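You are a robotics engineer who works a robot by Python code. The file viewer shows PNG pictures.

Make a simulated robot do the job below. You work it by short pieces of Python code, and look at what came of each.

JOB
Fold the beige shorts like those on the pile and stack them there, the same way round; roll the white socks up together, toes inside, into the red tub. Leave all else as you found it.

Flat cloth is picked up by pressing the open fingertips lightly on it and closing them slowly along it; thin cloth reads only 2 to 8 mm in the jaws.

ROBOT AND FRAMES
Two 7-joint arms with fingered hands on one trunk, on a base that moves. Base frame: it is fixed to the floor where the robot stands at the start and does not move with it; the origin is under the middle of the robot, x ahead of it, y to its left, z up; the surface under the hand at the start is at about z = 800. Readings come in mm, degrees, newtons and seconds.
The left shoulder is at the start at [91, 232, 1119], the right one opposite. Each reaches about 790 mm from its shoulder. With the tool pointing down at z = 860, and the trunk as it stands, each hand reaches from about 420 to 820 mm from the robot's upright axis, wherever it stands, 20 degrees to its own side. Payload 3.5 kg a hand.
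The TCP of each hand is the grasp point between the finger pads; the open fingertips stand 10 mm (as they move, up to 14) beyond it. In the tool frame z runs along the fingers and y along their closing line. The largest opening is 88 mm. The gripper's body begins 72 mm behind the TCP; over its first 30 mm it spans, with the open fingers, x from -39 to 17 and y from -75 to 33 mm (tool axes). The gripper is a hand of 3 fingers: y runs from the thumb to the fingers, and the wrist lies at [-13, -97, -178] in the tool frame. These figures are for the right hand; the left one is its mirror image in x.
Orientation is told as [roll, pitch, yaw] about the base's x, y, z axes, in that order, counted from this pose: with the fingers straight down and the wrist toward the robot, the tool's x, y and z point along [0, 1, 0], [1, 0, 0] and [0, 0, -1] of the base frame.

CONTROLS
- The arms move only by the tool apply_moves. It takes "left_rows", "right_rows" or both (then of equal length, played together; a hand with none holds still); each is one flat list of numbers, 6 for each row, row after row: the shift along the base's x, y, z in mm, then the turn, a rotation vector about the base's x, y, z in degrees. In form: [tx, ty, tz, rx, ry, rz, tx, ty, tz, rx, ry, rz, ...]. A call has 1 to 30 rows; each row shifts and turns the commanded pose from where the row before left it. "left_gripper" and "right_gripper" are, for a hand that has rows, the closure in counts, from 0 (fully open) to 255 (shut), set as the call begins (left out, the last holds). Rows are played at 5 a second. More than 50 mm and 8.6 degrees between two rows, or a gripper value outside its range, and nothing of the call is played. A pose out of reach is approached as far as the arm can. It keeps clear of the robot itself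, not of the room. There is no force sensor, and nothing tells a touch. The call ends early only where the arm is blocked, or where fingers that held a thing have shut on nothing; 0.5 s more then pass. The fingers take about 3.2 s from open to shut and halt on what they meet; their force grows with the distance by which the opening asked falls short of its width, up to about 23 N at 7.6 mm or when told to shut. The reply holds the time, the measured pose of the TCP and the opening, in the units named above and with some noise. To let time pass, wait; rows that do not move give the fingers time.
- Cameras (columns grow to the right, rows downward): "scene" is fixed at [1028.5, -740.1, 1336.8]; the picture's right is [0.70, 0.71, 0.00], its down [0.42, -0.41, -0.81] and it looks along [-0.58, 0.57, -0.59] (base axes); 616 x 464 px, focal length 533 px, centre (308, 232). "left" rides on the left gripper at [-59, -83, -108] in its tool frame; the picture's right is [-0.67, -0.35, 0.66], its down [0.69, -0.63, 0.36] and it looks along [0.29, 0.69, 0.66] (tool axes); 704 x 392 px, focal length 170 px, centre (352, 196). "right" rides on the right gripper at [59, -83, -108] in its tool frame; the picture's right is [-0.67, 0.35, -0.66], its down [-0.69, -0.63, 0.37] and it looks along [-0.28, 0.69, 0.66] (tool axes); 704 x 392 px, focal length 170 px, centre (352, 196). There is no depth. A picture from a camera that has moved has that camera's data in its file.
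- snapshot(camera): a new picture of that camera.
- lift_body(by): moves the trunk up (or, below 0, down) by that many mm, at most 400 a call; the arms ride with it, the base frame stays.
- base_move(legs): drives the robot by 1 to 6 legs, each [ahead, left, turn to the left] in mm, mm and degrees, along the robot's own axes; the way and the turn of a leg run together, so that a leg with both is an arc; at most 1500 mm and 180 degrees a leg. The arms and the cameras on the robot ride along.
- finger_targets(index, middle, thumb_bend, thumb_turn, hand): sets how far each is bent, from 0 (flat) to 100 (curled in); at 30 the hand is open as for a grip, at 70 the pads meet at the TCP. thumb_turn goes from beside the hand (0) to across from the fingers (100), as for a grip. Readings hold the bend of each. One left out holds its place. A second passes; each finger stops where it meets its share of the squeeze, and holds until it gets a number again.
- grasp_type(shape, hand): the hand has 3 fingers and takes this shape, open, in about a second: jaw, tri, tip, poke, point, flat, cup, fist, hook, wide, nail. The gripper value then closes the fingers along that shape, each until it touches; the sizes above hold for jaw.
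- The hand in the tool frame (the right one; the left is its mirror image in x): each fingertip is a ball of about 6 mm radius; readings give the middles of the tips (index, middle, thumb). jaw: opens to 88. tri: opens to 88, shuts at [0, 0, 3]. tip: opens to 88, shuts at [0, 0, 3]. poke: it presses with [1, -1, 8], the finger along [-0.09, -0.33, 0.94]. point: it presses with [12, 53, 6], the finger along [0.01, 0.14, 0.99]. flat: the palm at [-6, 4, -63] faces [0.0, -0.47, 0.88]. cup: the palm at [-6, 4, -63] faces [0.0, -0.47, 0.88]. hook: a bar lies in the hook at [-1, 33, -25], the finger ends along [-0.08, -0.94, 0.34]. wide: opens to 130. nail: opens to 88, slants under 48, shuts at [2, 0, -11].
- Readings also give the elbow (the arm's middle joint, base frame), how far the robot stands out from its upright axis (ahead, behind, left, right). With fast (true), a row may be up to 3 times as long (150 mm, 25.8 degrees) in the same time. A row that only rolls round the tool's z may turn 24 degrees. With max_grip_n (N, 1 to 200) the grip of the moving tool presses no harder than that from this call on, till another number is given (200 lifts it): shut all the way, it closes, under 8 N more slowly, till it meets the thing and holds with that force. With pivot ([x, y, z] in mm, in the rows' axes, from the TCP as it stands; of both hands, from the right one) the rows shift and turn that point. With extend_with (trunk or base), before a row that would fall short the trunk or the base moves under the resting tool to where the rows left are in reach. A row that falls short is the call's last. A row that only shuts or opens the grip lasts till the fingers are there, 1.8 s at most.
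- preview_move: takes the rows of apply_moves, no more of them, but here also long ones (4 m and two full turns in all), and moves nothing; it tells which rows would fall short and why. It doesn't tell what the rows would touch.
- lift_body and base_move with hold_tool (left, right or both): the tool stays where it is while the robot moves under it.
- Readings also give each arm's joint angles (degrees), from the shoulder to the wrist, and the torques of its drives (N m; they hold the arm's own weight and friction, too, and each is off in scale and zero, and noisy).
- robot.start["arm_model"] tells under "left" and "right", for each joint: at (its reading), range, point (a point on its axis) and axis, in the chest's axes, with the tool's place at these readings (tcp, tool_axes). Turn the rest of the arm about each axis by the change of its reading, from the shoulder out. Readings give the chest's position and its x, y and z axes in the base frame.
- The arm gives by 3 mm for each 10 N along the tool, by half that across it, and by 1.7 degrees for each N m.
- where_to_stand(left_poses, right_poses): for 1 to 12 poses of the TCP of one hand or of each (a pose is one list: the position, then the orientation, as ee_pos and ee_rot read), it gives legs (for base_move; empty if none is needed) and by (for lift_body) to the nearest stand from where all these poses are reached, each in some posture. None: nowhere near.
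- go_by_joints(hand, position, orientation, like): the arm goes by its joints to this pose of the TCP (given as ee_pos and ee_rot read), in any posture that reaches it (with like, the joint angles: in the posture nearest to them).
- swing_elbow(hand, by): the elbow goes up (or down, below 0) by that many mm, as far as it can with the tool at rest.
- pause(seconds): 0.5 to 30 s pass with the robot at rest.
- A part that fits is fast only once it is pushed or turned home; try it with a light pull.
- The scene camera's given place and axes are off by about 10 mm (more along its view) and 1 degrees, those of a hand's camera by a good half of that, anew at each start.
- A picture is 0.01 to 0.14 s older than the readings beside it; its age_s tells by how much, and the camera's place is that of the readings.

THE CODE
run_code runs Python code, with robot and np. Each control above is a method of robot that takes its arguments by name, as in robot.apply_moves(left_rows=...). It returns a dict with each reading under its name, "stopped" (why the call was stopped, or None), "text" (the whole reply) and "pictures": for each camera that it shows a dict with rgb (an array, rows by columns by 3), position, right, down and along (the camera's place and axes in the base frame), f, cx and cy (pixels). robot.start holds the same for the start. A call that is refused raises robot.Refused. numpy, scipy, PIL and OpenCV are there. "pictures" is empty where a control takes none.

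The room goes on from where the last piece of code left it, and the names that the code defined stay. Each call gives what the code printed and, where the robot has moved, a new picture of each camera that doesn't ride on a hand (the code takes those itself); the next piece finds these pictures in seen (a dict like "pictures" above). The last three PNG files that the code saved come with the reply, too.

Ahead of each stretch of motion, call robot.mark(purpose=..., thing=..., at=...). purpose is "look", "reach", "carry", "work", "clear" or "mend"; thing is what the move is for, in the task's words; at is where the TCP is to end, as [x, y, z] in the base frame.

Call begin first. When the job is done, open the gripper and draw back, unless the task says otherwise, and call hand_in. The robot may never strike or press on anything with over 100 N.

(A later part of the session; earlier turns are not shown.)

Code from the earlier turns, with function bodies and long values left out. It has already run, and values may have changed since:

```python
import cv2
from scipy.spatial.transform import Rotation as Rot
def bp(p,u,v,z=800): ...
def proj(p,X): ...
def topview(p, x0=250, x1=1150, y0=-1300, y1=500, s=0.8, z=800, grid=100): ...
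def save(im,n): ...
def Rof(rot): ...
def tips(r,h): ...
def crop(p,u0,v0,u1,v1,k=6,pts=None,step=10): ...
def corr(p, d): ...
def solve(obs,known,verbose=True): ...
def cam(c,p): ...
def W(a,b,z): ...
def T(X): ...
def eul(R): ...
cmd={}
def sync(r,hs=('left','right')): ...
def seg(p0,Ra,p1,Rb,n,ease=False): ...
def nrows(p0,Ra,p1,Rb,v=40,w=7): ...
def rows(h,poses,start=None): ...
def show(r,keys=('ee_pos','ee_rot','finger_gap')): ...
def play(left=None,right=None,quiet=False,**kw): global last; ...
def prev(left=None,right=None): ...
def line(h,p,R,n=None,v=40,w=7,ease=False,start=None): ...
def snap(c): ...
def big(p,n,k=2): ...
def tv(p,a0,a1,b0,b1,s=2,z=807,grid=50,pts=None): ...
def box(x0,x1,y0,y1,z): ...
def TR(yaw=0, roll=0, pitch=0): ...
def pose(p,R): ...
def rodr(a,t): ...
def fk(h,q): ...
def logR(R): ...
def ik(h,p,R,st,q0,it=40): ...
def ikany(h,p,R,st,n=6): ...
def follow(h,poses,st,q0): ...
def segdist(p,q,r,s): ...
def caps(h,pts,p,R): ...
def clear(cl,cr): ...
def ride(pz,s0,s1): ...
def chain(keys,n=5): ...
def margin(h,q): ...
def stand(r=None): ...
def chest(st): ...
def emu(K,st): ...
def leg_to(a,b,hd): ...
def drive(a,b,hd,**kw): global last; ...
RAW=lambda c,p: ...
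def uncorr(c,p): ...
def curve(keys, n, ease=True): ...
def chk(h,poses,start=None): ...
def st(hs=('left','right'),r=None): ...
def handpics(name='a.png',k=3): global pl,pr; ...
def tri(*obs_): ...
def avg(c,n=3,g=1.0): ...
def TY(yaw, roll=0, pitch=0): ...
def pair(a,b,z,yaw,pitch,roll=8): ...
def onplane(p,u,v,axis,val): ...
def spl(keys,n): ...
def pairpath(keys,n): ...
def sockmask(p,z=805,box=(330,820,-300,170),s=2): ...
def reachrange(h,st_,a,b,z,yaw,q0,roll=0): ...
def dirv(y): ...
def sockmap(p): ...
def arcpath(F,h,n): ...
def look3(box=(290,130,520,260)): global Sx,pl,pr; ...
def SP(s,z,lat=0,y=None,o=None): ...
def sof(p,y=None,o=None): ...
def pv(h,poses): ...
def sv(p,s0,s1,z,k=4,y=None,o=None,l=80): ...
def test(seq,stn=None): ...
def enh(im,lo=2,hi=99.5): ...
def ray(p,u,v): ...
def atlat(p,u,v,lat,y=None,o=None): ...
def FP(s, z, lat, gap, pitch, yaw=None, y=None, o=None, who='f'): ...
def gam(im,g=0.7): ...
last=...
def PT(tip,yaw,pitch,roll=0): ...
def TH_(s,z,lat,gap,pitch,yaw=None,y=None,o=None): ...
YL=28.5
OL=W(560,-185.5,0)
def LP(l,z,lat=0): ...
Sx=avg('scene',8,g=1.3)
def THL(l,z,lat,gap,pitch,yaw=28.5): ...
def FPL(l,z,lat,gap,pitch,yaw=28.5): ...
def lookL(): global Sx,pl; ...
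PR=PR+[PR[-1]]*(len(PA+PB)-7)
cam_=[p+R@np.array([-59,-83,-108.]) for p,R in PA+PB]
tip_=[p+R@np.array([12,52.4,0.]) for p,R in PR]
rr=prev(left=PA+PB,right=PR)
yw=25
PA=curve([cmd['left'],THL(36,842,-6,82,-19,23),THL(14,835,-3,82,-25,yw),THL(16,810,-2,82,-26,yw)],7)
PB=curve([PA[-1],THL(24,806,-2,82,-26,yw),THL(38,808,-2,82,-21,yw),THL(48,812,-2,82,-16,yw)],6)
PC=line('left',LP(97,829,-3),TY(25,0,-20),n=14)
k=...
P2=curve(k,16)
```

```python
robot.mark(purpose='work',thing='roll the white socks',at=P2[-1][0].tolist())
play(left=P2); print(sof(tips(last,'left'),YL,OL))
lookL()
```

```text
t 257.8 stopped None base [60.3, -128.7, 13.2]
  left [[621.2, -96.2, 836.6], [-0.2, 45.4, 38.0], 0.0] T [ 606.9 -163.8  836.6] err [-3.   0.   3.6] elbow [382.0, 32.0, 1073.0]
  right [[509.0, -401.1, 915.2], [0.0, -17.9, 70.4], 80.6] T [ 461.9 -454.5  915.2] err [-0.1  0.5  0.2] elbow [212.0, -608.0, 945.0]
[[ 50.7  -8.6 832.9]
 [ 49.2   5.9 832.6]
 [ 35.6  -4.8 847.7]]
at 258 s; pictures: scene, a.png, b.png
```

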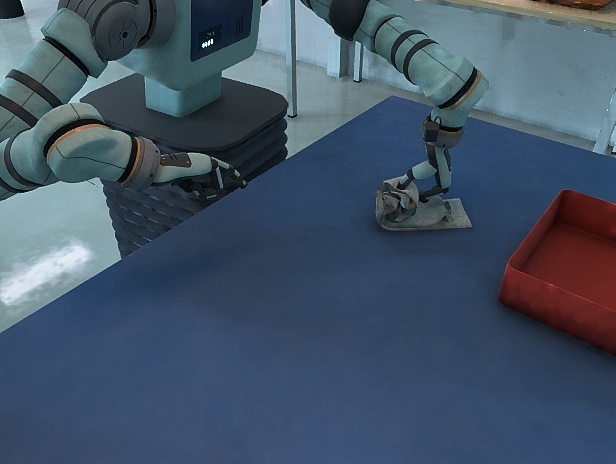

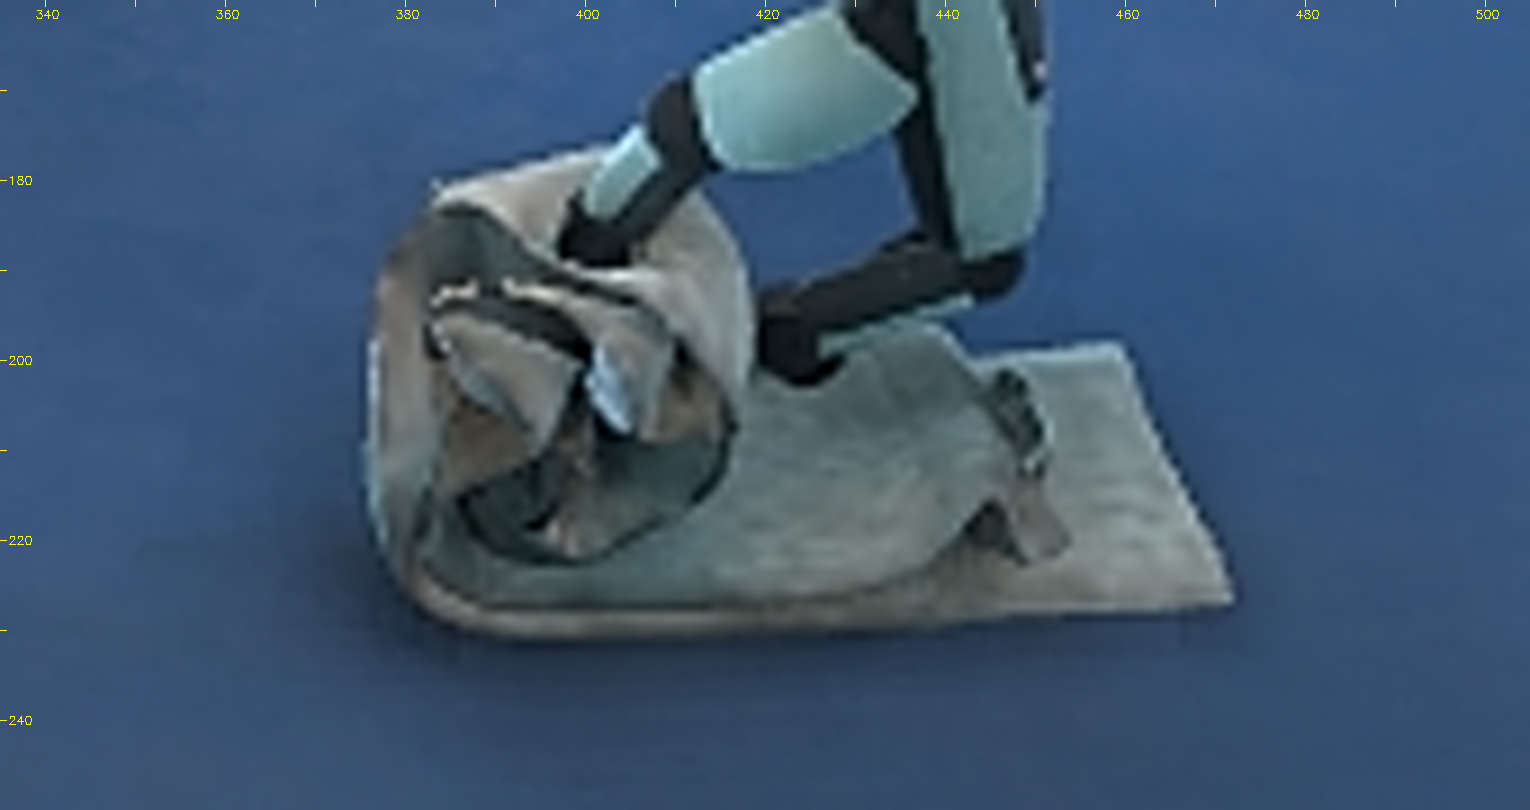

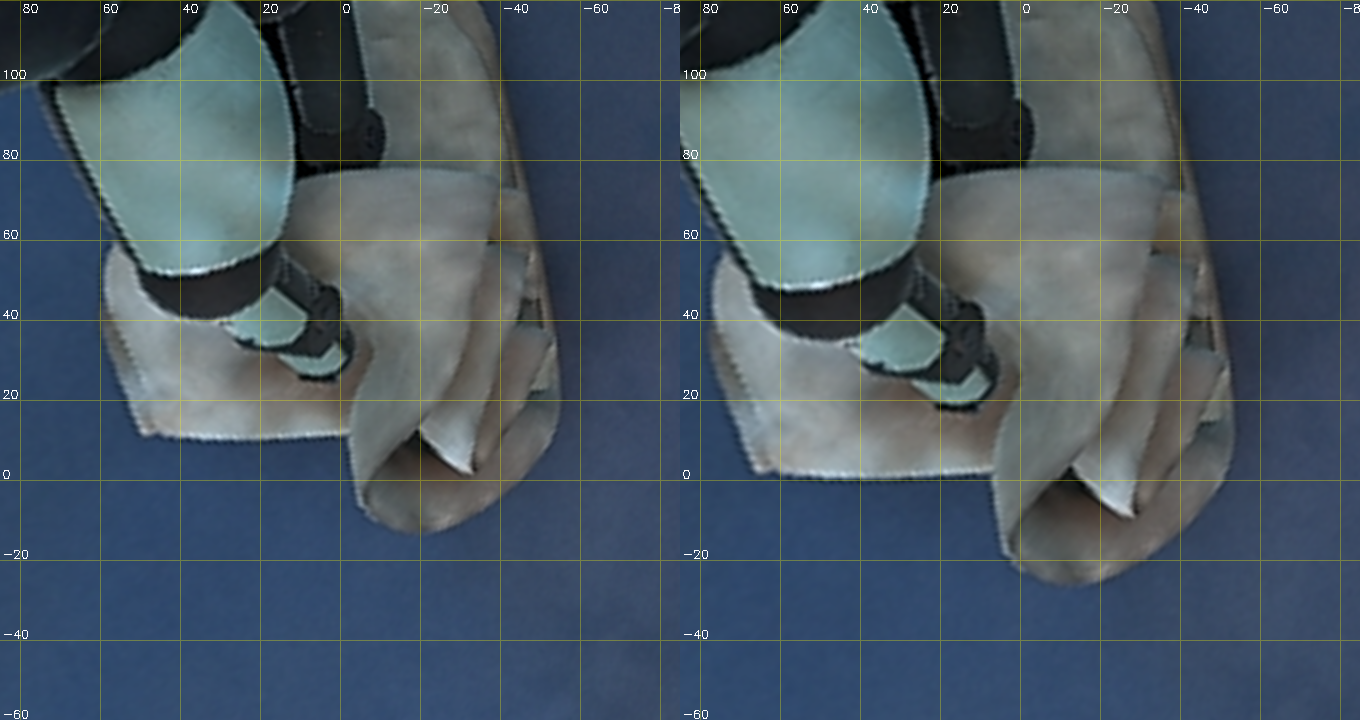

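```python
print(last['text'][:900])
print('tail',[sof(bp(Sx,u,v,803),YL,OL).tolist() for u,v in [(472,227),(459,198),(390,231),(430,230)]])
print('upper cuff',[sof(bp(Sx,u,v,810),YL,OL).tolist() for u,v in [(453,220),(448,202),(449,222)]])
print('end',[atlat(Sx,u,v,-45,YL,OL).tolist() for u,v in [(376,210),(386,183),(416,207),(398,222),(387,216)]])
```

```text
time_s: 257.8
left_ee_pos: [621.2, -96.2, 836.6]
left_ee_rot: [-0.2, 45.4, 38.0]
left_finger_gap: 0.0
left_shape: jaw
left_bend: [70.0, 71.0, 63.0, 100.0]
left_fingertips: [[-5.2, 1.8, 3.4], [9.3, 1.5, 4.1], [-0.6, -19.2, 3.6]]
left_joint angles: [98.0, -5.9, -55.0, 11.0, 109.2, -106.8, 93.4]
left_joint torques: [16.72, 3.71, 0.56, -1.08, 0.36, 0.11, 0.14]
left_elbow: [382.0, 32.0, 1073.0]
right_ee_pos: [509.0, -401.1, 915.2]
right_ee_rot: [0.0, -17.9, 70.4]
right_finger_gap: 80.6
right_shape: point
right_bend: [29.0, 100.0, 99.0, 87.0]
right_fingertips: [[12.2, 53.5, -0.3], [-8.2, -5.4, -48.8], [14.5, 26.0, -22.9]]
right_joint angles: [-5.4, 56.4, 33.2, 118.5, 133.6, -91.8, -18.3]
right_joint torques: [2.2, 8.1, 4.97, 2.22, 0.46, 0.43, -0.02]
right_elbow: [212.0, -608.0, 945.0]
left joints allow a turn about the tool's z of: [80.0, 0.0]
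trunk travel left (down, up): [-184.0, 271.0]
robo
tail [[170.3, -16.7, 803.0], [153.4, 70.1, 803.0], [34.9, -50.9, 803.0], [100.6, -37.0, 803.0]]
upper cuff [[138.1, -11.5, 810.0], [131.8, 42.7, 810.0], [131.3, -18.5, 810.0]]
end [[8.6, -45.0, 838.4], [20.4, -45.0, 891.6], [71.9, -45.0, 851.6], [46.4, -45.0, 818.7], [27.4, -45.0, 828.6]]
at 258 s; pictures: none, as the robot has not moved
```

```python
sync(last)
YL=41.0; OL=W(*T(SP(40,0,0,28.5,W(560,-185.5,0)))[:2],0)-40*dirv(YL)
def LP(l,z,lat=0): return SP(l,z,lat,YL,OL)
def THL(l,z,lat,gap,pitch,yaw=None): return FP(l,z,lat,gap,pitch,yaw,YL,OL,who='t')
def FPL(l,z,lat,gap,pitch,yaw=None): return FP(l,z,lat,gap,pitch,yaw,YL,OL)
print(sof(cmd['left'][0],YL,OL),sof(tips(last,'left'),YL,OL))
PA=line('left',LP(52,834,-5),TY(43,0,43),n=3)
PB=[]
for i in range(13):
    g=min(76,10+5.4*(i+1)); dz=min(17,15+0.5*i)
    p=min(41,np.degrees(np.arcsin(min(1,dz/(g+12)))))
    PB.append(THL(41+0.8*i,846,-4,g,p,42))
print(chk('left',PA+PB),pv('left',PA+PB))
for i,(p,R) in enumerate(PB):
    g=min(76,10+5.4*(i+1))/2+6; print(sof(p+np.array([[0,g,3],[0,-g,3]])@R.T,YL,OL).round(0).tolist())
```

```text
[ 50.6  -5.7 836.6] [[ 48.6 -10.7 832.9]
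 [ 50.2   3.8 832.6]
 [ 34.7  -3.7 847.7]]
(16, np.float64(7.4), np.float64(9.9)) ok
[[64.0, -4.0, 831.0], [41.0, -4.0, 846.0]]
[[71.0, -4.0, 830.0], [42.0, -4.0, 846.0]]
[[77.0, -3.0, 830.0], [43.0, -4.0, 846.0]]
[[84.0, -3.0, 830.0], [43.0, -4.0, 846.0]]
[[90.0, -3.0, 829.0], [44.0, -4.0, 846.0]]
[[97.0, -3.0, 829.0], [45.0, -4.0, 846.0]]
[[103.0, -3.0, 829.0], [46.0, -4.0, 846.0]]
[[110.0, -3.0, 829.0], [47.0, -4.0, 846.0]]
[[116.0, -3.0, 829.0], [47.0, -4.0, 846.0]]
[[122.0, -3.0, 829.0], [48.0, -4.0, 846.0]]
[[129.0, -3.0, 829.0], [49.0, -4.0, 846.0]]
[[135.0, -2.0, 829.0], [50.0, -4.0, 846.0]]
[[137.0, -2.0, 829.0], [51.0, -4.0, 846.0]]
at 258 s; pictures: scene
```

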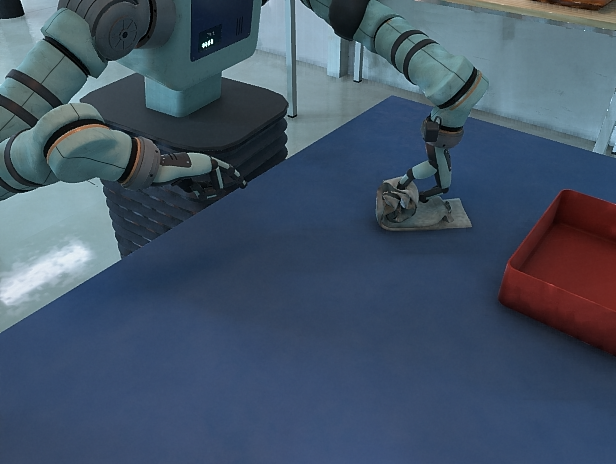

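```python
pit=[37,31,26,22,19,16,13,10,7,4,2,0,-1]
PB=[THL(40+0.8*i,846,-4,min(76,9+5.4*(i+1)),pit[i],42) for i in range(13)]
print(chk('left',PA+PB),pv('left',PA+PB))
robot.mark(purpose='work',thing='roll the white socks',at=PB[-1][0].tolist())
play(left=PA,quiet=True)
play(left=PB,left_gripper=35); print(sof(tips(last,'left'),YL,OL))
lookL()
```

```text
(16, np.float64(6.6), np.float64(6.1)) ok
t 262.0 stopped None base [60.3, -128.7, 13.2]
  left [[646.8, -63.3, 849.9], [0.1, -0.9, 48.4], 76.8] T [ 635.9 -133.9  849.9] err [-1.7 -0.4  0.1] elbow [392.9, 97.0, 1067.0]
  right [[509.0, -401.6, 915.5], [0.0, -17.9, 70.4], 80.6] T [ 461.9 -455.   915.5] err [ 0.  -0.5  0.3] elbow [212.0, -608.0, 946.0]
[[133.3  -7.  845.4]
 [136.2   7.3 847.1]
 [ 48.7  -2.1 847. ]]
at 262 s; pictures: scene, a.png, b.png
```

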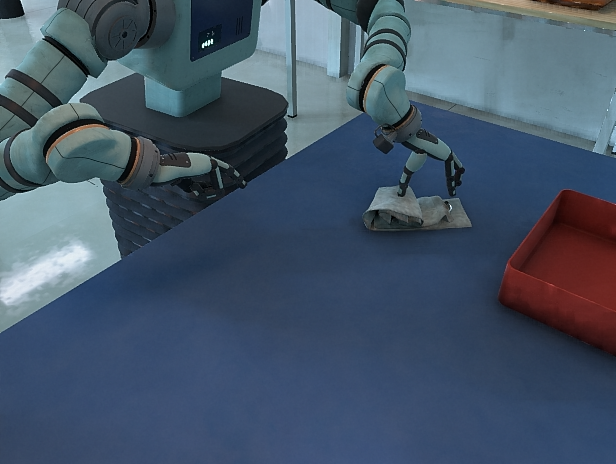

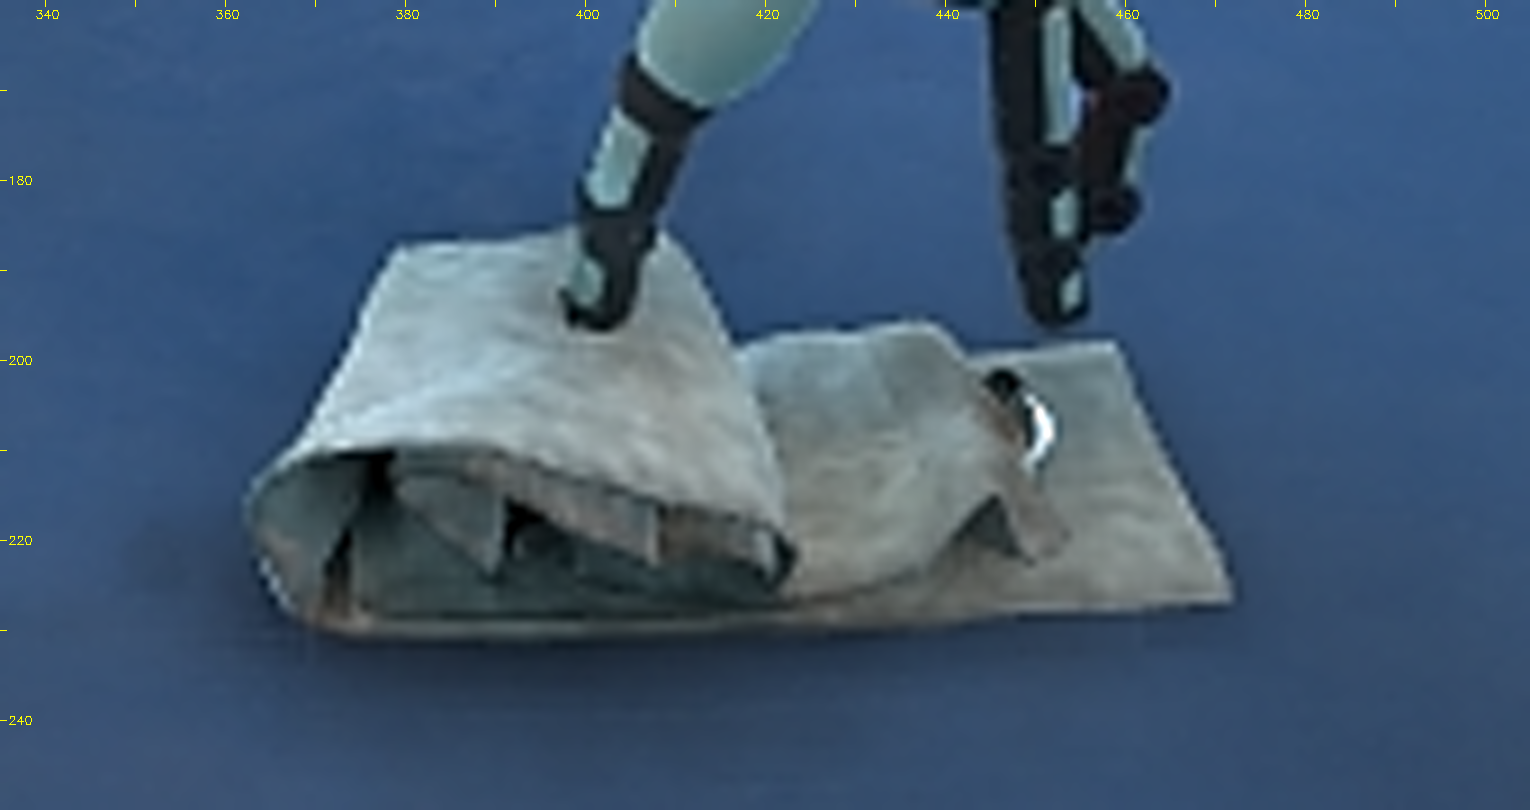

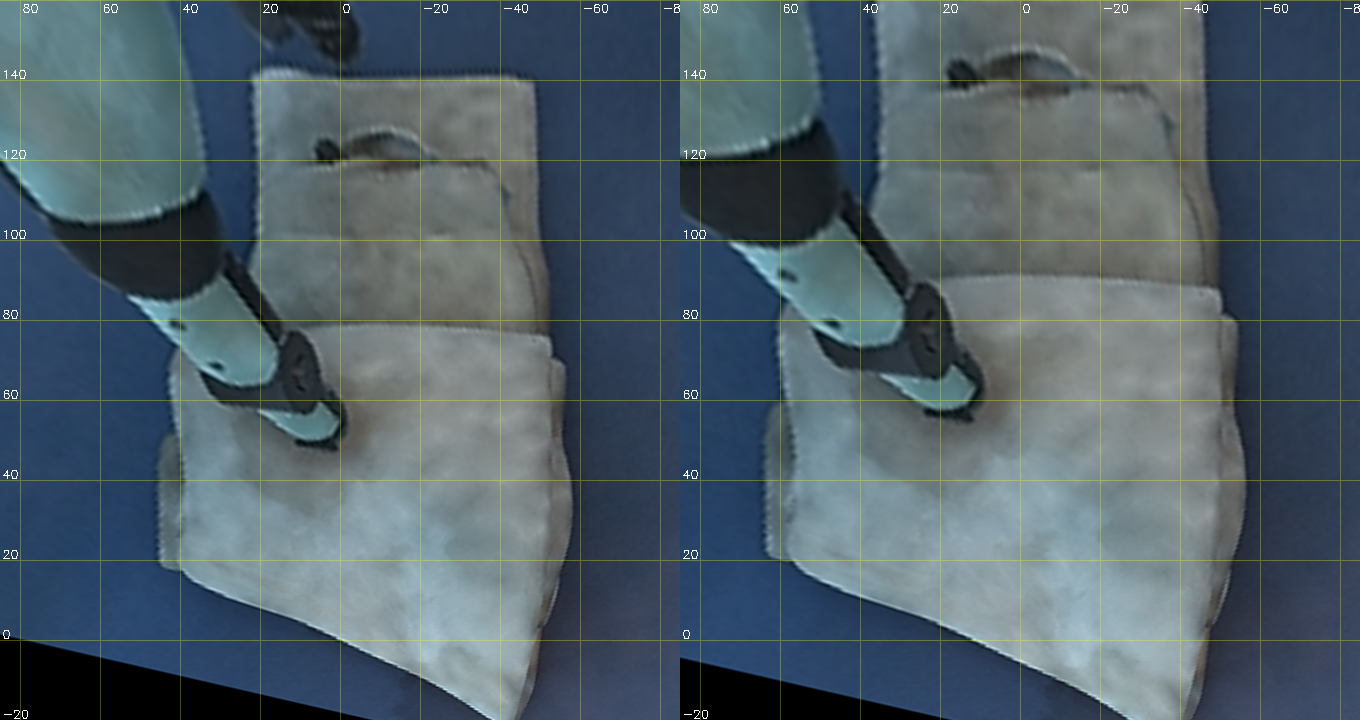

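```python
K=[(LP(25,828,-5),TY(41,0,-25)),(LP(80,860,-5),TY(41,0,15)),(LP(118,836,-5),TY(41,0,46)),(LP(115,830,-5),TY(41,0,-15)),(W(780,-130,950),TY(30,0,-15)),(W(900,-140,940),TY(20,0,-12)),(W(897,-140,838),TY(20,0,-8))]
try:
    r=robot.where_to_stand(left_poses=[list(map(float,np.r_[p,eul(R)])) for p,R in K]); print(r['text'])
except Exception as e: print(e)
print(stand())
```

```text
legs: [[150.0, -150.0, 0.0], [0.0, 0.0, -15.0]]
by: 0.0
(np.float64(45.813039776529806), np.float64(-134.53975392587162), 6.8999999999999995, np.float64(-0.2999999999999545))
at 262 s; pictures: scene
```

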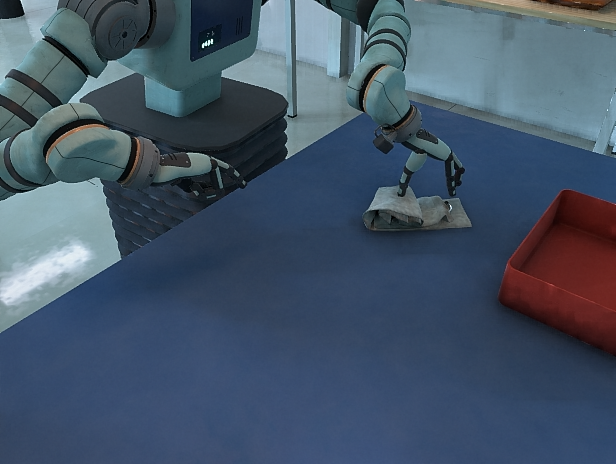

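```python
Sx=avg('scene',4,g=1.0)
save(gam(crop(Sx,60,40,340,280,5),.6),'a.png')
def tst(K,stn):
    E=emu(K,stn); return pv('left',[(cmd['left'][0]+[0,0,60],cmd['left'][1])]+E)
for stn in [(110,-300,0,0),(125,-330,0,0),(110,-330,-10,0),(100,-330,-20,0),(90,-300,-25,0),(110,-330,-10,-60)]:
    print(stn,tst(K,stn))
```

```text
(110, -300, 0, 0)  row 4, 5, 8 (row 4: the arm would meet the robot's body; short by 42.0 mm and 29.0 degrees
(125, -330, 0, 0)  row 4, 5 (row 4: the arm would meet the robot's body; short by 45.0 mm and 31.0 degrees; another posture of the arm rea
(110, -330, -10, 0) ok
(100, -330, -20, 0) ok
(90, -300, -25, 0) ok
(110, -330, -10, -60)  row 3, 4, 5 (row 3: the arm would meet the robot's body; short by 15.0 mm and 9.0 degrees; another posture of the arm r
at 262 s; pictures: scene, a.png
```

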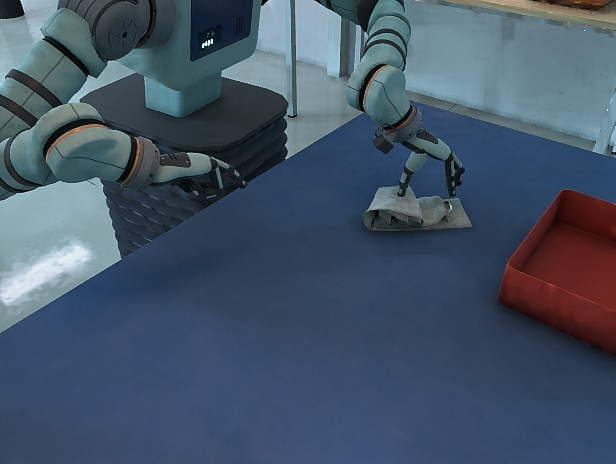

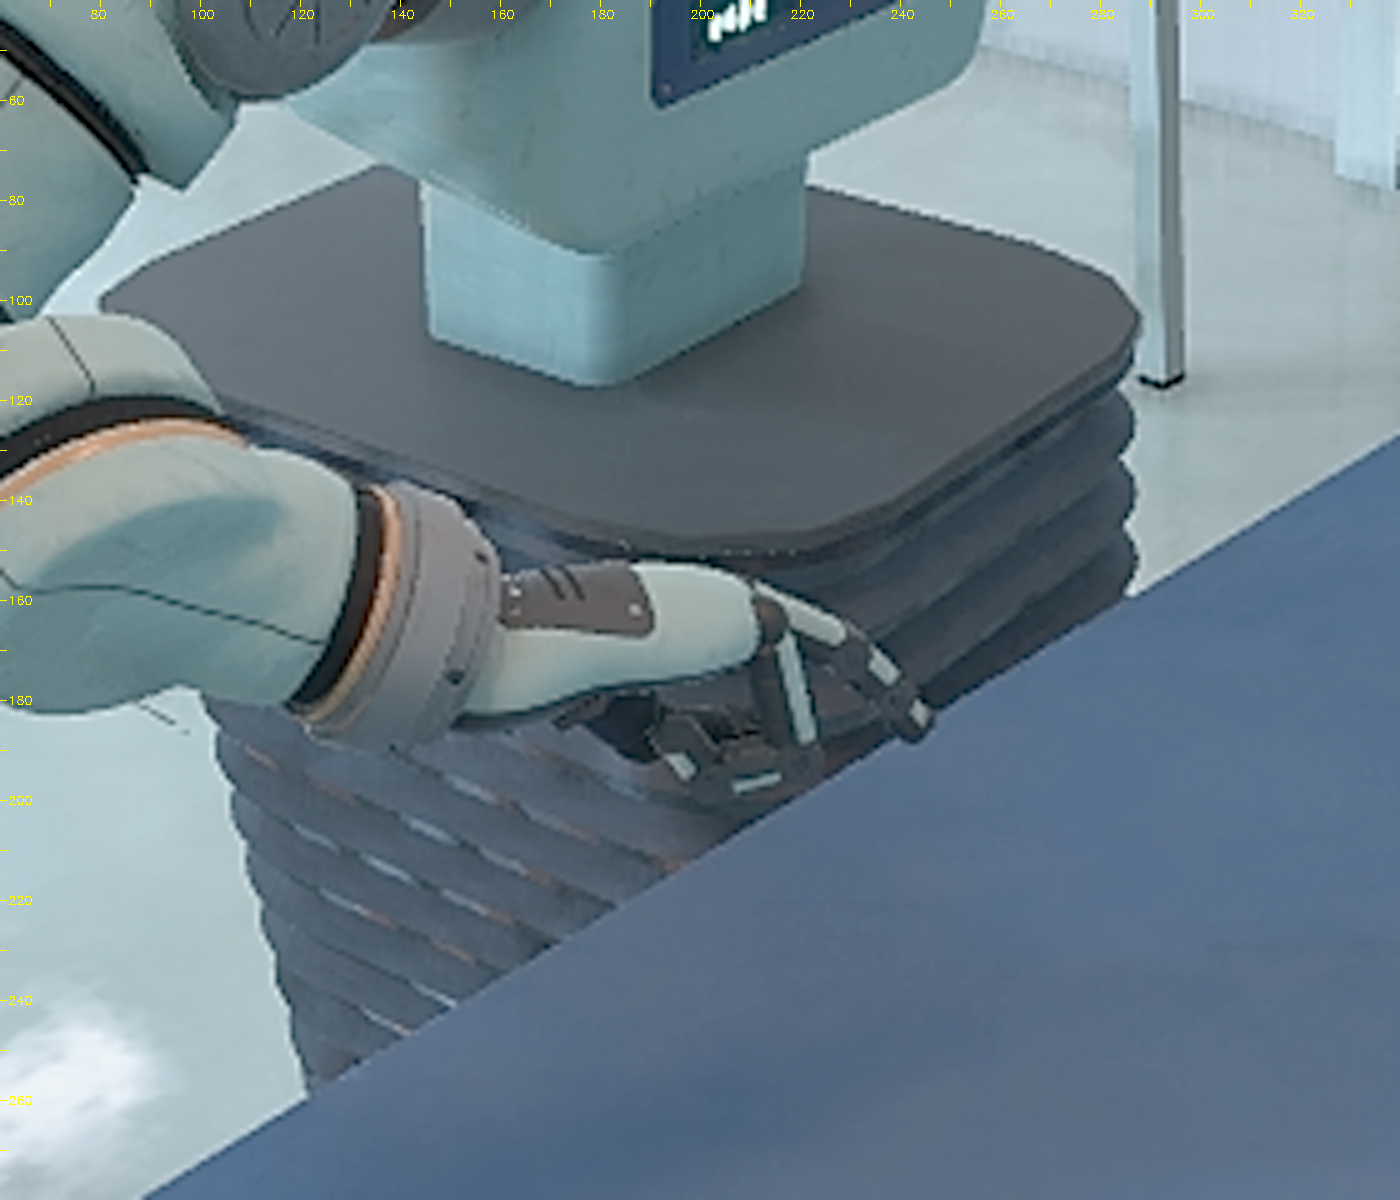

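```python
x0,y0,h0=last['robot x, y, heading']; Rb=Rot.from_euler('z',h0,degrees=True).as_matrix()
pp=[(80,101),(92,92),(136,73),(222,77),(265,88),(283,96),(287,104),(278,117),(240,137),(222,146),(205,148),(185,145),(105,120)]
for z in (780,820,860):
    Q=np.array([(bp(Sx,u,v,z)-[x0,y0,0])@Rb for u,v in pp])[:,:2]
    print(z,Q.round(0).tolist())
print('table edge',[T(bp(Sx,u,v,800.6)).round(0).tolist() for u,v in [(88,279),(190,216),(290,157),(339,128)]])
```

```text
780 [[-371.0, -20.0], [-391.0, 36.0], [-393.0, 197.0], [-162.0, 300.0], [-12.0, 297.0], [60.0, 277.0], [97.0, 239.0], [120.0, 164.0], [105.0, 32.0], [98.0, -24.0], [72.0, -50.0], [25.0, -62.0], [-227.0, -65.0]]
820 [[-286.0, -78.0], [-305.0, -26.0], [-307.0, 124.0], [-92.0, 219.0], [47.0, 216.0], [114.0, 198.0], [148.0, 163.0], [170.0, 93.0], [156.0, -30.0], [149.0, -81.0], [125.0, -106.0], [81.0, -117.0], [-153.0, -120.0]]
860 [[-201.0, -136.0], [-219.0, -87.0], [-221.0, 50.0], [-22.0, 139.0], [106.0, 136.0], [168.0, 119.0], [199.0, 87.0], [219.0, 22.0], [207.0, -91.0], [200.0, -138.0], [178.0, -161.0], [137.0, -172.0], [-78.0, -174.0]]
table edge [[320.0, -593.0, 801.0], [317.0, -388.0, 801.0], [320.0, -120.0, 801.0], [321.0, 50.0, 801.0]]
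at 262 s; pictures: none, as the robot has not moved
```

```python
pl=avg('left',2,g=1.0); pr=avg('right',2,g=1.0)
def ovl(p,k=2):
    im=np.ascontiguousarray(cv2.resize(np.asarray(p['rgb']).astype(np.uint8),None,fx=k,fy=k,interpolation=cv2.INTER_CUBIC))
    out=np.array([[200,-76],[187,-124],[165,-147],[125,-159],[-200,-159],[-240,-110],[-240,110],[-200,159],[125,159],[165,147],[187,124],[200,76],[200,-76]],float)
    pts=[]
    for a,b in zip(out[:-1],out[1:]):
        for t in np.linspace(0,1,8): pts.append(np.r_[a+(b-a)*t,850])
    X=np.array(pts)@Rb.T+[x0,y0,0]; uv,w=proj(p,X)
    for (u,v),ww in zip(uv,w):
        if ww>5 and abs(u)<3000 and abs(v)<3000: cv2.circle(im,(int(u*k),int(v*k)),2,(255,0,0),-1)
    uv,w=proj(p,np.array([W(319,b,800.6) for b in range(-700,300,20)]))
    for (u,v),ww in zip(uv,w):
        if ww>5 and abs(u)<3000 and abs(v)<3000: cv2.circle(im,(int(u*k),int(v*k)),2,(0,255,0),-1)
    return im
save(ovl(pl),'a.png'); save(ovl(pr),'b.png'); save(ovl(Sx),'c.png')
```

```text
at 262 s; pictures: a.png, b.png, c.png
```

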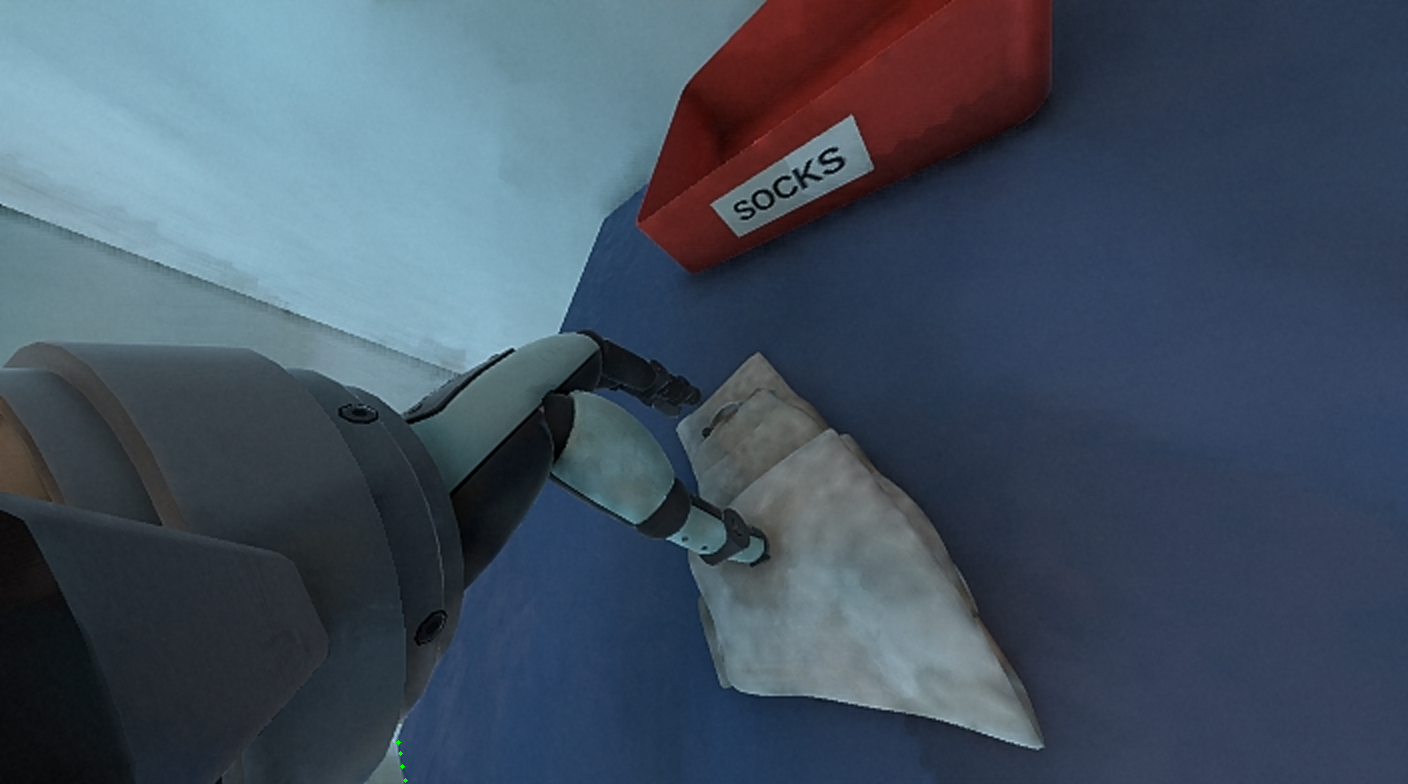

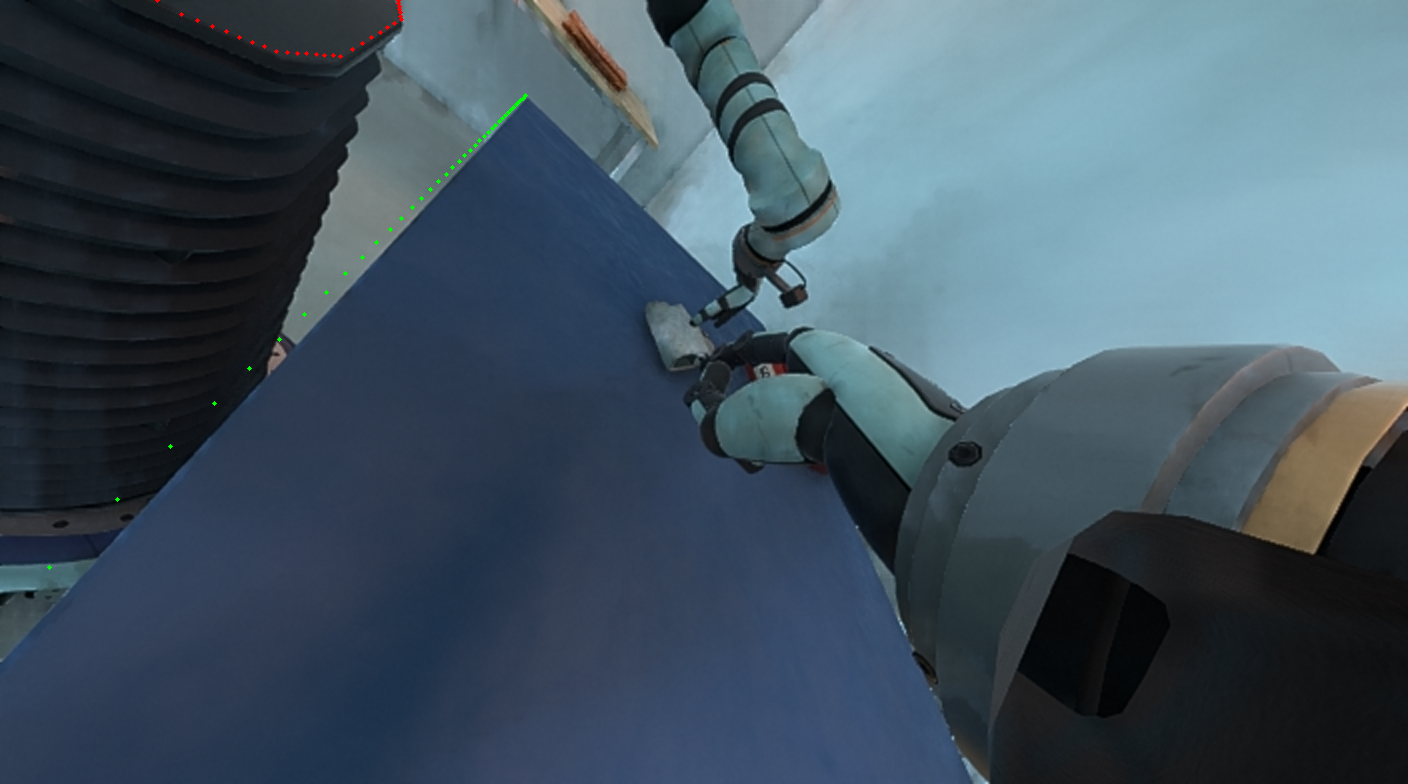

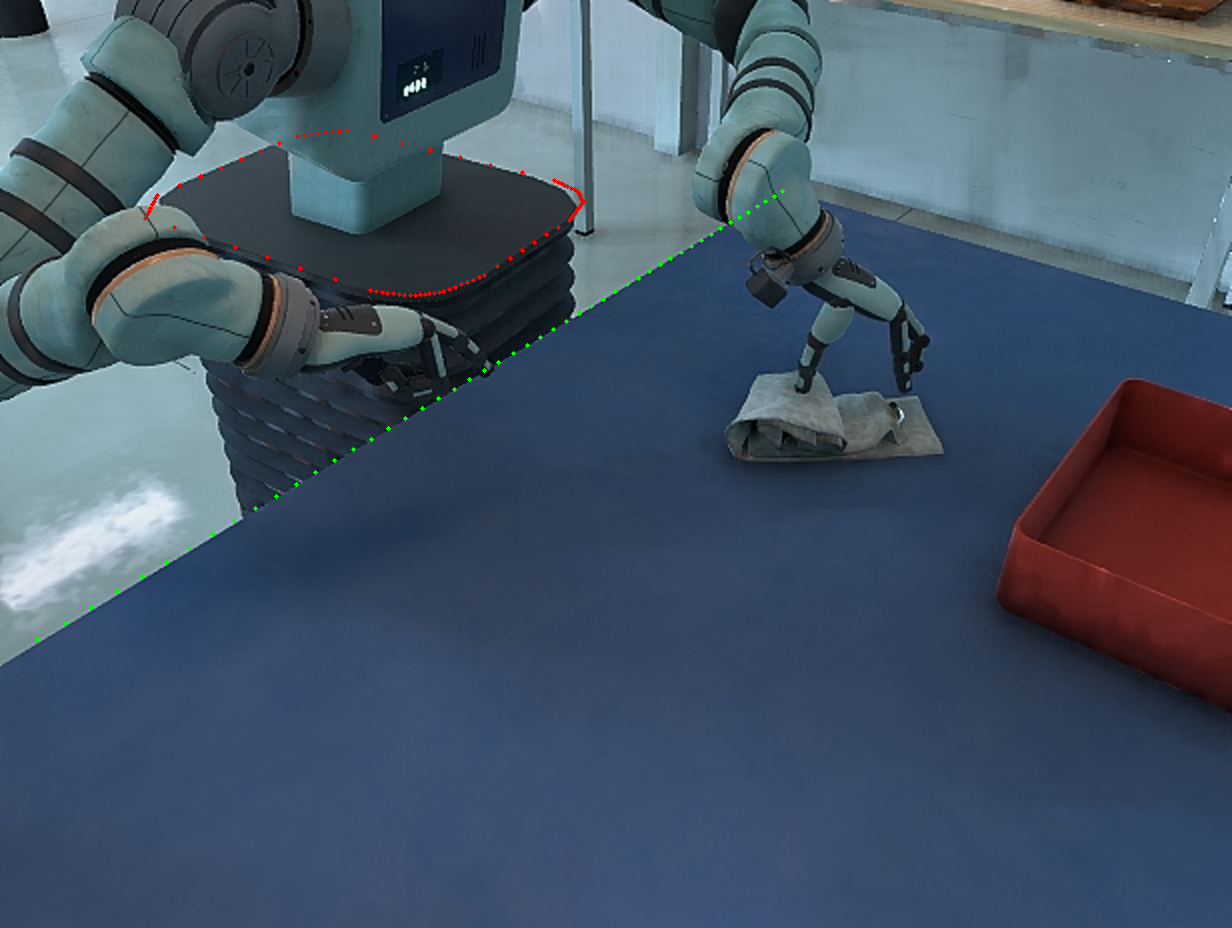

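```python
K=[(LP(25,828,-5),TY(41,0,-26)),(LP(80,860,-5),TY(41,0,15)),(LP(120,836,-5),TY(41,0,48)),(LP(115,830,-5),TY(41,0,-18)),(W(780,-130,950),TY(30,0,-15)),(W(900,-140,940),TY(20,0,-10)),(W(900,-140,836),TY(20,0,0))]
def tst(K,stn):
    E=emu([(LP(20,875,-5),TY(41,0,-15))]+K,stn); P=[];c=cmd['left']
    for k in E: P+=seg(c[0],c[1],k[0],k[1],3,False); c=k
    return pv('left',P)
for stn in [(75,-280,-15,0),(72,-250,-22,0),(72,-300,-22,0),(70,-230,-30,0),(70,-290,-30,0)]:
    print(stn,tst(K,stn))
```

```text
(75, -280, -15, 0)  row 24 (row 24: the arm is stretched; short by 9.0 mm and 1.0 degrees
(72, -250, -22, 0) ok
(72, -300, -22, 0) ok
(70, -230, -30, 0) ok
(70, -290, -30, 0) ok
at 262 s; pictures: scene
```

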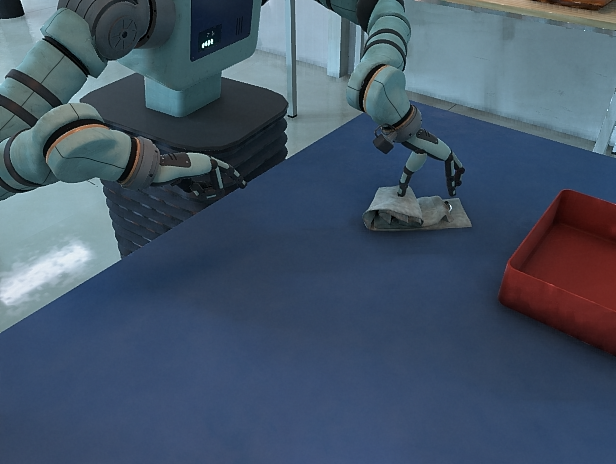

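```python
P=curve([cmd['left'],THL(40,868,-5,80,-6),THL(-16,862,-6,84,-20)],7)
print(chk('left',P),pv('left',P))
robot.mark(purpose='reach',thing='the roll of white socks, for its last half turn',at=P[-1][0].tolist())
play(left=P,left_gripper=5,quiet=True)
keep=cmd['left']
drive(70,-250,-25,hold_tool='left')
print(last['stopped'],sof(tips(last,'left'),YL,OL))
lookL()
```

```text
(7, np.float64(14.6), np.float64(3.7)) ok
leg [  42.6 -111.7  -31.9]
t 265.1 stopped None base [61.2, -135.9, 11.1]
  left [[605.4, -112.1, 880.5], [0.0, -19.9, 47.1], 80.9] T [ 589.4 -177.9  880.5] err [0. 0. 0.] elbow [398.0, 27.0, 1145.0]
  right [[503.9, -421.9, 915.5], [0.0, -17.9, 68.5], 80.6] T [ 454.6 -474.6  915.5] err [0. 0. 0.] elbow [200.0, -619.0, 946.0]
stand [  45.9 -141.8    4.8    0.2]
None [[ 73.9 -10.2 893.1]
 [ 75.6   4.6 893.8]
 [-17.5  -4.1 863.1]]
at 265 s; pictures: scene, a.png, b.png
```

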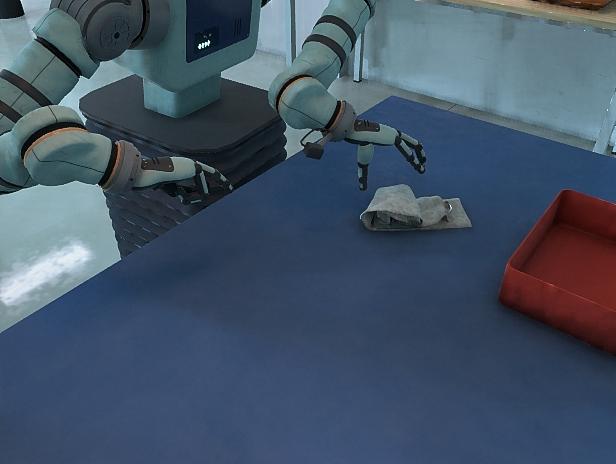

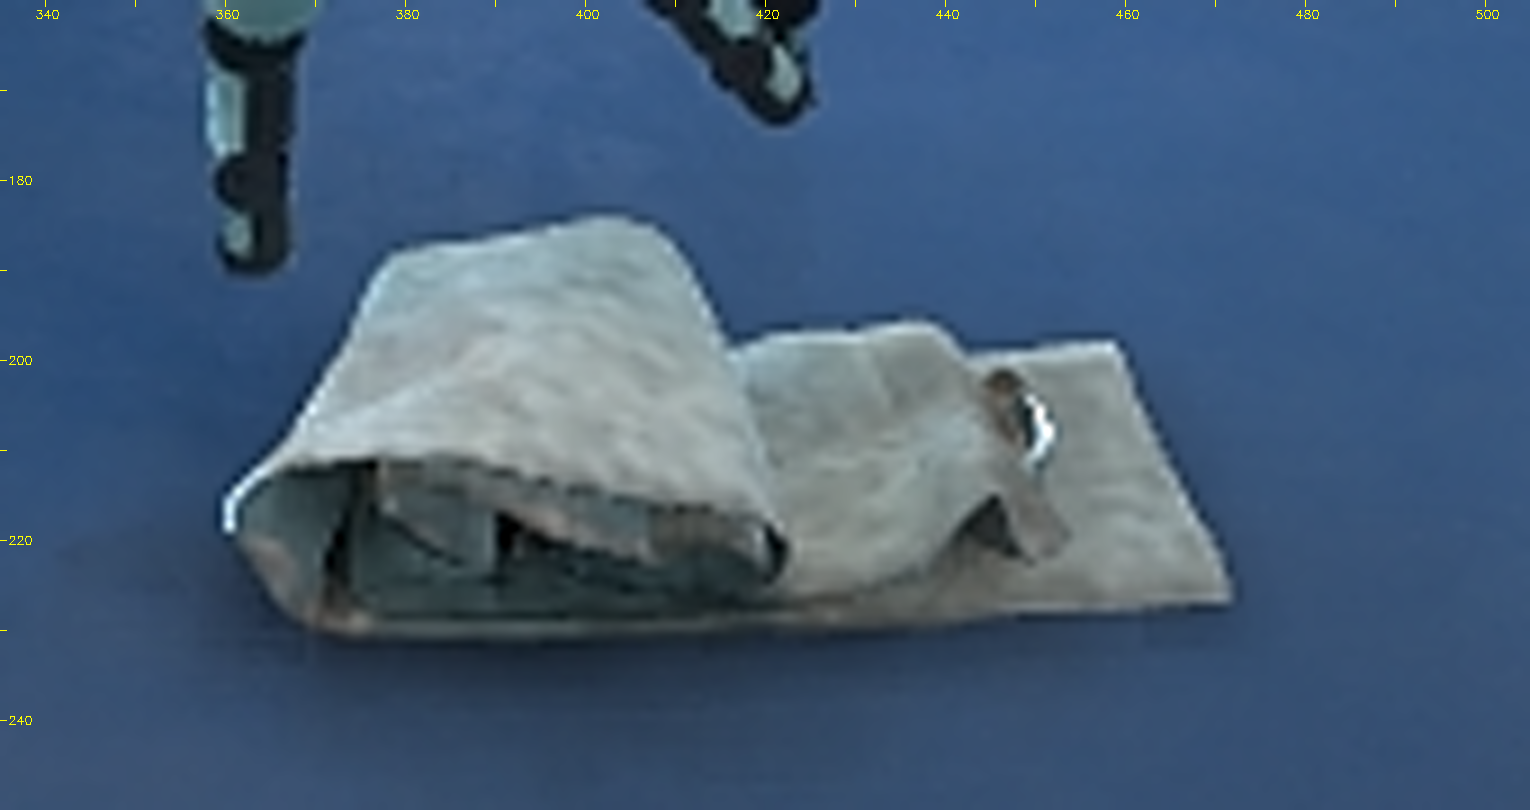

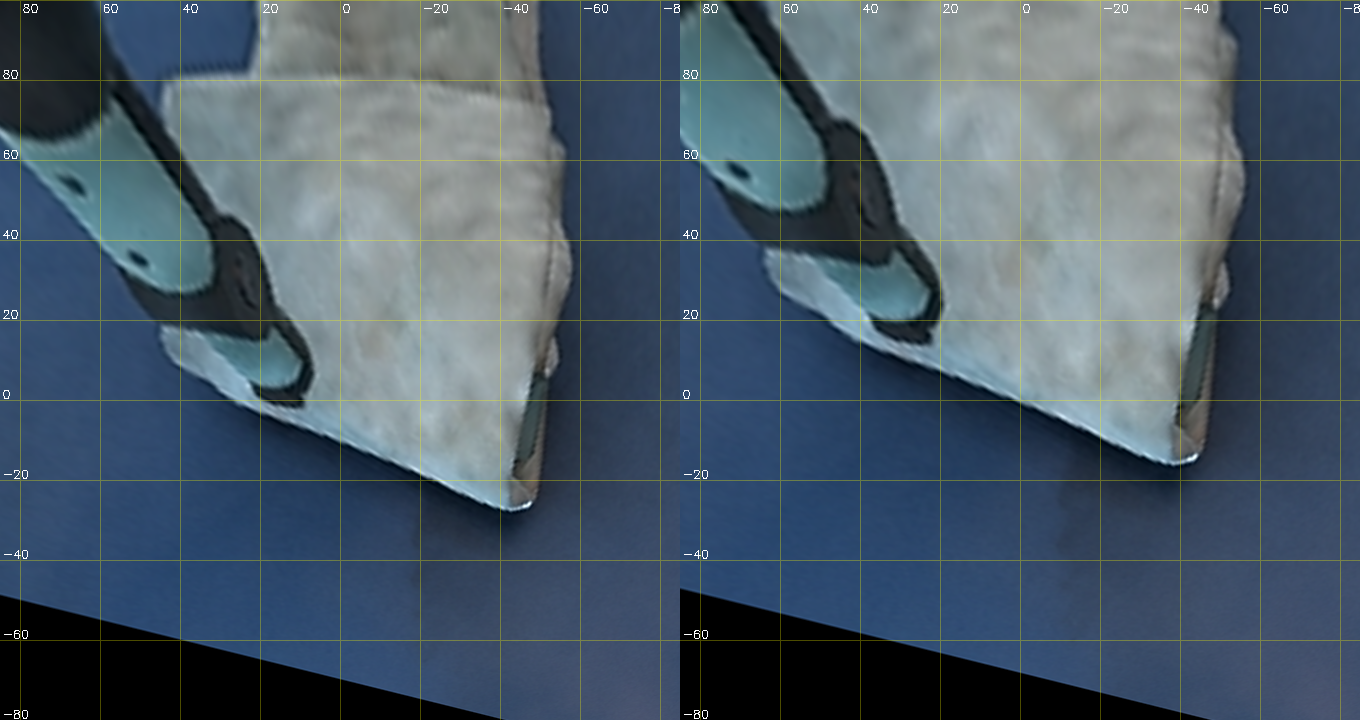

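```python
print(last['text'])
```

```text
time_s: 265.1
left_ee_pos: [605.4, -112.1, 880.5]
left_ee_rot: [0.0, -19.9, 47.1]
left_finger_gap: 80.9
left_shape: jaw
left_bend: [31.0, 31.0, 35.0, 98.0]
left_fingertips: [[-5.2, 47.3, 3.7], [9.7, 49.1, 3.6], [0.6, -48.9, 0.8]]
left_joint angles: [114.9, 1.5, -103.7, 71.5, 105.6, -120.6, 172.9]
left_joint torques: [13.55, 4.96, 3.1, -4.02, -0.13, -0.45, 0.07]
left_elbow: [398.0, 27.0, 1145.0]
right_ee_pos: [503.9, -421.9, 915.5]
right_ee_rot: [0.0, -17.9, 68.5]
right_finger_gap: 80.6
right_shape: point
right_bend: [29.0, 100.0, 99.0, 87.0]
right_fingertips: [[12.2, 53.5, -0.3], [-8.2, -5.4, -48.8], [14.5, 26.0, -22.9]]
right_joint angles: [-5.3, 56.4, 33.0, 118.4, 133.5, -91.8, -18.4]
right_joint torques: [2.16, 8.8, 5.13, 2.07, 0.52, 0.42, -0.04]
right_elbow: [200.0, -619.0, 946.0]
trunk travel left (down, up): [-184.0, 271.0]
robot x, y, heading: [61.2, -135.9, 11.1]
stands out: [590.0, 260.0, 310.0, 580.0]
chest position: [95.7, -131.7, 1104.3]
chest axes: [[0.9618, 0.1912, -0.1958], [-0.1946, 0.9809, 0.002], [0.1924, 0.0362, 0.9806]]
cut short: leg 1
at 265 s; pictures: none, as the robot has not moved
```

```python
q0=np.array(last['left_joint angles']); s0=np.array(stand()); p0,Rr=cmd['left']
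# walk along the arm's self-motion
def selfmotion(q,stn,p,R,n=40,sg=1):
    out=[];q=q.copy(); prevn=None
    for i in range(n):
        x,Rx,pts,axs=fk('left',q); J=np.r_[np.cross(axs,x-pts).T,200*axs.T]
        nv=np.linalg.svd(J)[2][-1]
        if prevn is None: nv=nv*np.sign(nv[6])*sg
        elif nv@prevn<0: nv=-nv
        prevn=nv; q=q+6*nv
        q,e,P_=ik('left',p,R,stn,q); out.append((q.copy(),e,P_))
    return out
S=selfmotion(q0,s0,p0,Rr,30,-1)
tg=np.array([70,-250,-25,0.])
for q,e,P_ in S[2::3]:
    qq=q.copy(); m7=0; em=0
    for t in np.linspace(0,1,12):
        qq,ee,PP=ik('left',p0,Rr,s0+(tg-s0)*t,qq); em=max(em,ee)
    print(q.round(0),'elbow',T(P_[3]).round(0),'->',qq.round(0),round(em,1),T(PP[3]).round(0))
for K1 in [(W(890,-140,838),TY(20,0,-12)),(W(885,-130,838),TY(20,0,-22))]:
    E=[(W(700,-140,950),TY(30,0,-15)),(K1[0]+[0,0,110],K1[1]),K1]
    print(robot.preview_move(left_rows=rows('left',E))['text'].split('\n')[0])
```

```text
[ 124.   -3. -116.   69.  112. -105.  167.] elbow [ 378.  -46. 1175.] -> [ 137.   41. -144.  121.  108.  -84.  169.] 66.5 [ 489. -139. 1297.]
[ 131.   -7. -125.   69.  118.  -94.  163.] elbow [ 359.  -69. 1193.] -> [ 137.   41. -144.  121.  108.  -84.  169.] 66.5 [ 489. -139. 1297.]
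[ 137.  -12. -134.   68.  125.  -84.  158.] elbow [ 337.  -94. 1204.] -> [ 137.   41. -144.  121.  108.  -84.  169.] 66.5 [ 489. -139. 1297.]
[ 142.  -17. -143.   68.  134.  -74.  152.] elbow [ 314. -117. 1207.] -> [ 137.   41. -144.  121.  108.  -84.  169.] 66.5 [ 489. -139. 1297.]
[ 143.  -18. -144.   68.  135.  -73.  151.] elbow [ 310. -121. 1207.] -> [ 137.   41. -144.  121.  108.  -84.  169.] 66.5 [ 489. -139. 1297.]
[ 143.  -18. -144.   68.  135.  -73.  151.] elbow [ 310. -121. 1207.] -> [ 137.   41. -144.  121.  108.  -84.  169.] 66.5 [ 489. -139. 1297.]
[ 143.  -18. -144.   68.  135.  -73.  151.] elbow [ 310. -121. 1207.] -> [ 137.   41. -144.  121.  108.  -84.  169.] 66.5 [ 489. -139. 1297.]
[ 143.  -18. -144.   68.  135.  -73.  151.] elbow [ 310. -121. 1207.] -> [ 137.   41. -144.  121.  108.  -84.  169.] 66.5 [ 489. -139. 1297.]
[ 143.  -18. -144.   68.  135.  -73.  151.] elbow [ 310. -121. 1207.] -> [ 137.   41. -144.  121.  108.  -84.  169.] 66.5 [ 489. -139. 1297.]
[ 143.  -18. -144.   68.  135.  -73.  151.] elbow [ 310. -121. 1207.] -> [ 137.   41. -144.  121.  108.  -84.  169.] 66.5 [ 489. -139. 1297.]
left hand would fall short: row 2, 3 (row 2: the arm is stretched; short by 128.0 mm and 7.0 degrees; no clear posture reaches the last pose from here; it does with the base 100.0 mm ahead and 0.0 to the left and the trunk moved by -150.0; with extend_with the robot looks for a place from which the rows are in reach)
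left hand would fall short: row 2, 3 (row 2: the arm is stretched; short by 113.0 mm and 7.0 degrees; no clear posture reaches the last pose from here; it does with the base 100.0 mm ahead and 0.0 to the left and the trunk moved by -150.0; with extend_with the robot looks for a place from which the rows are in reach)
at 265 s; pictures: scene
```

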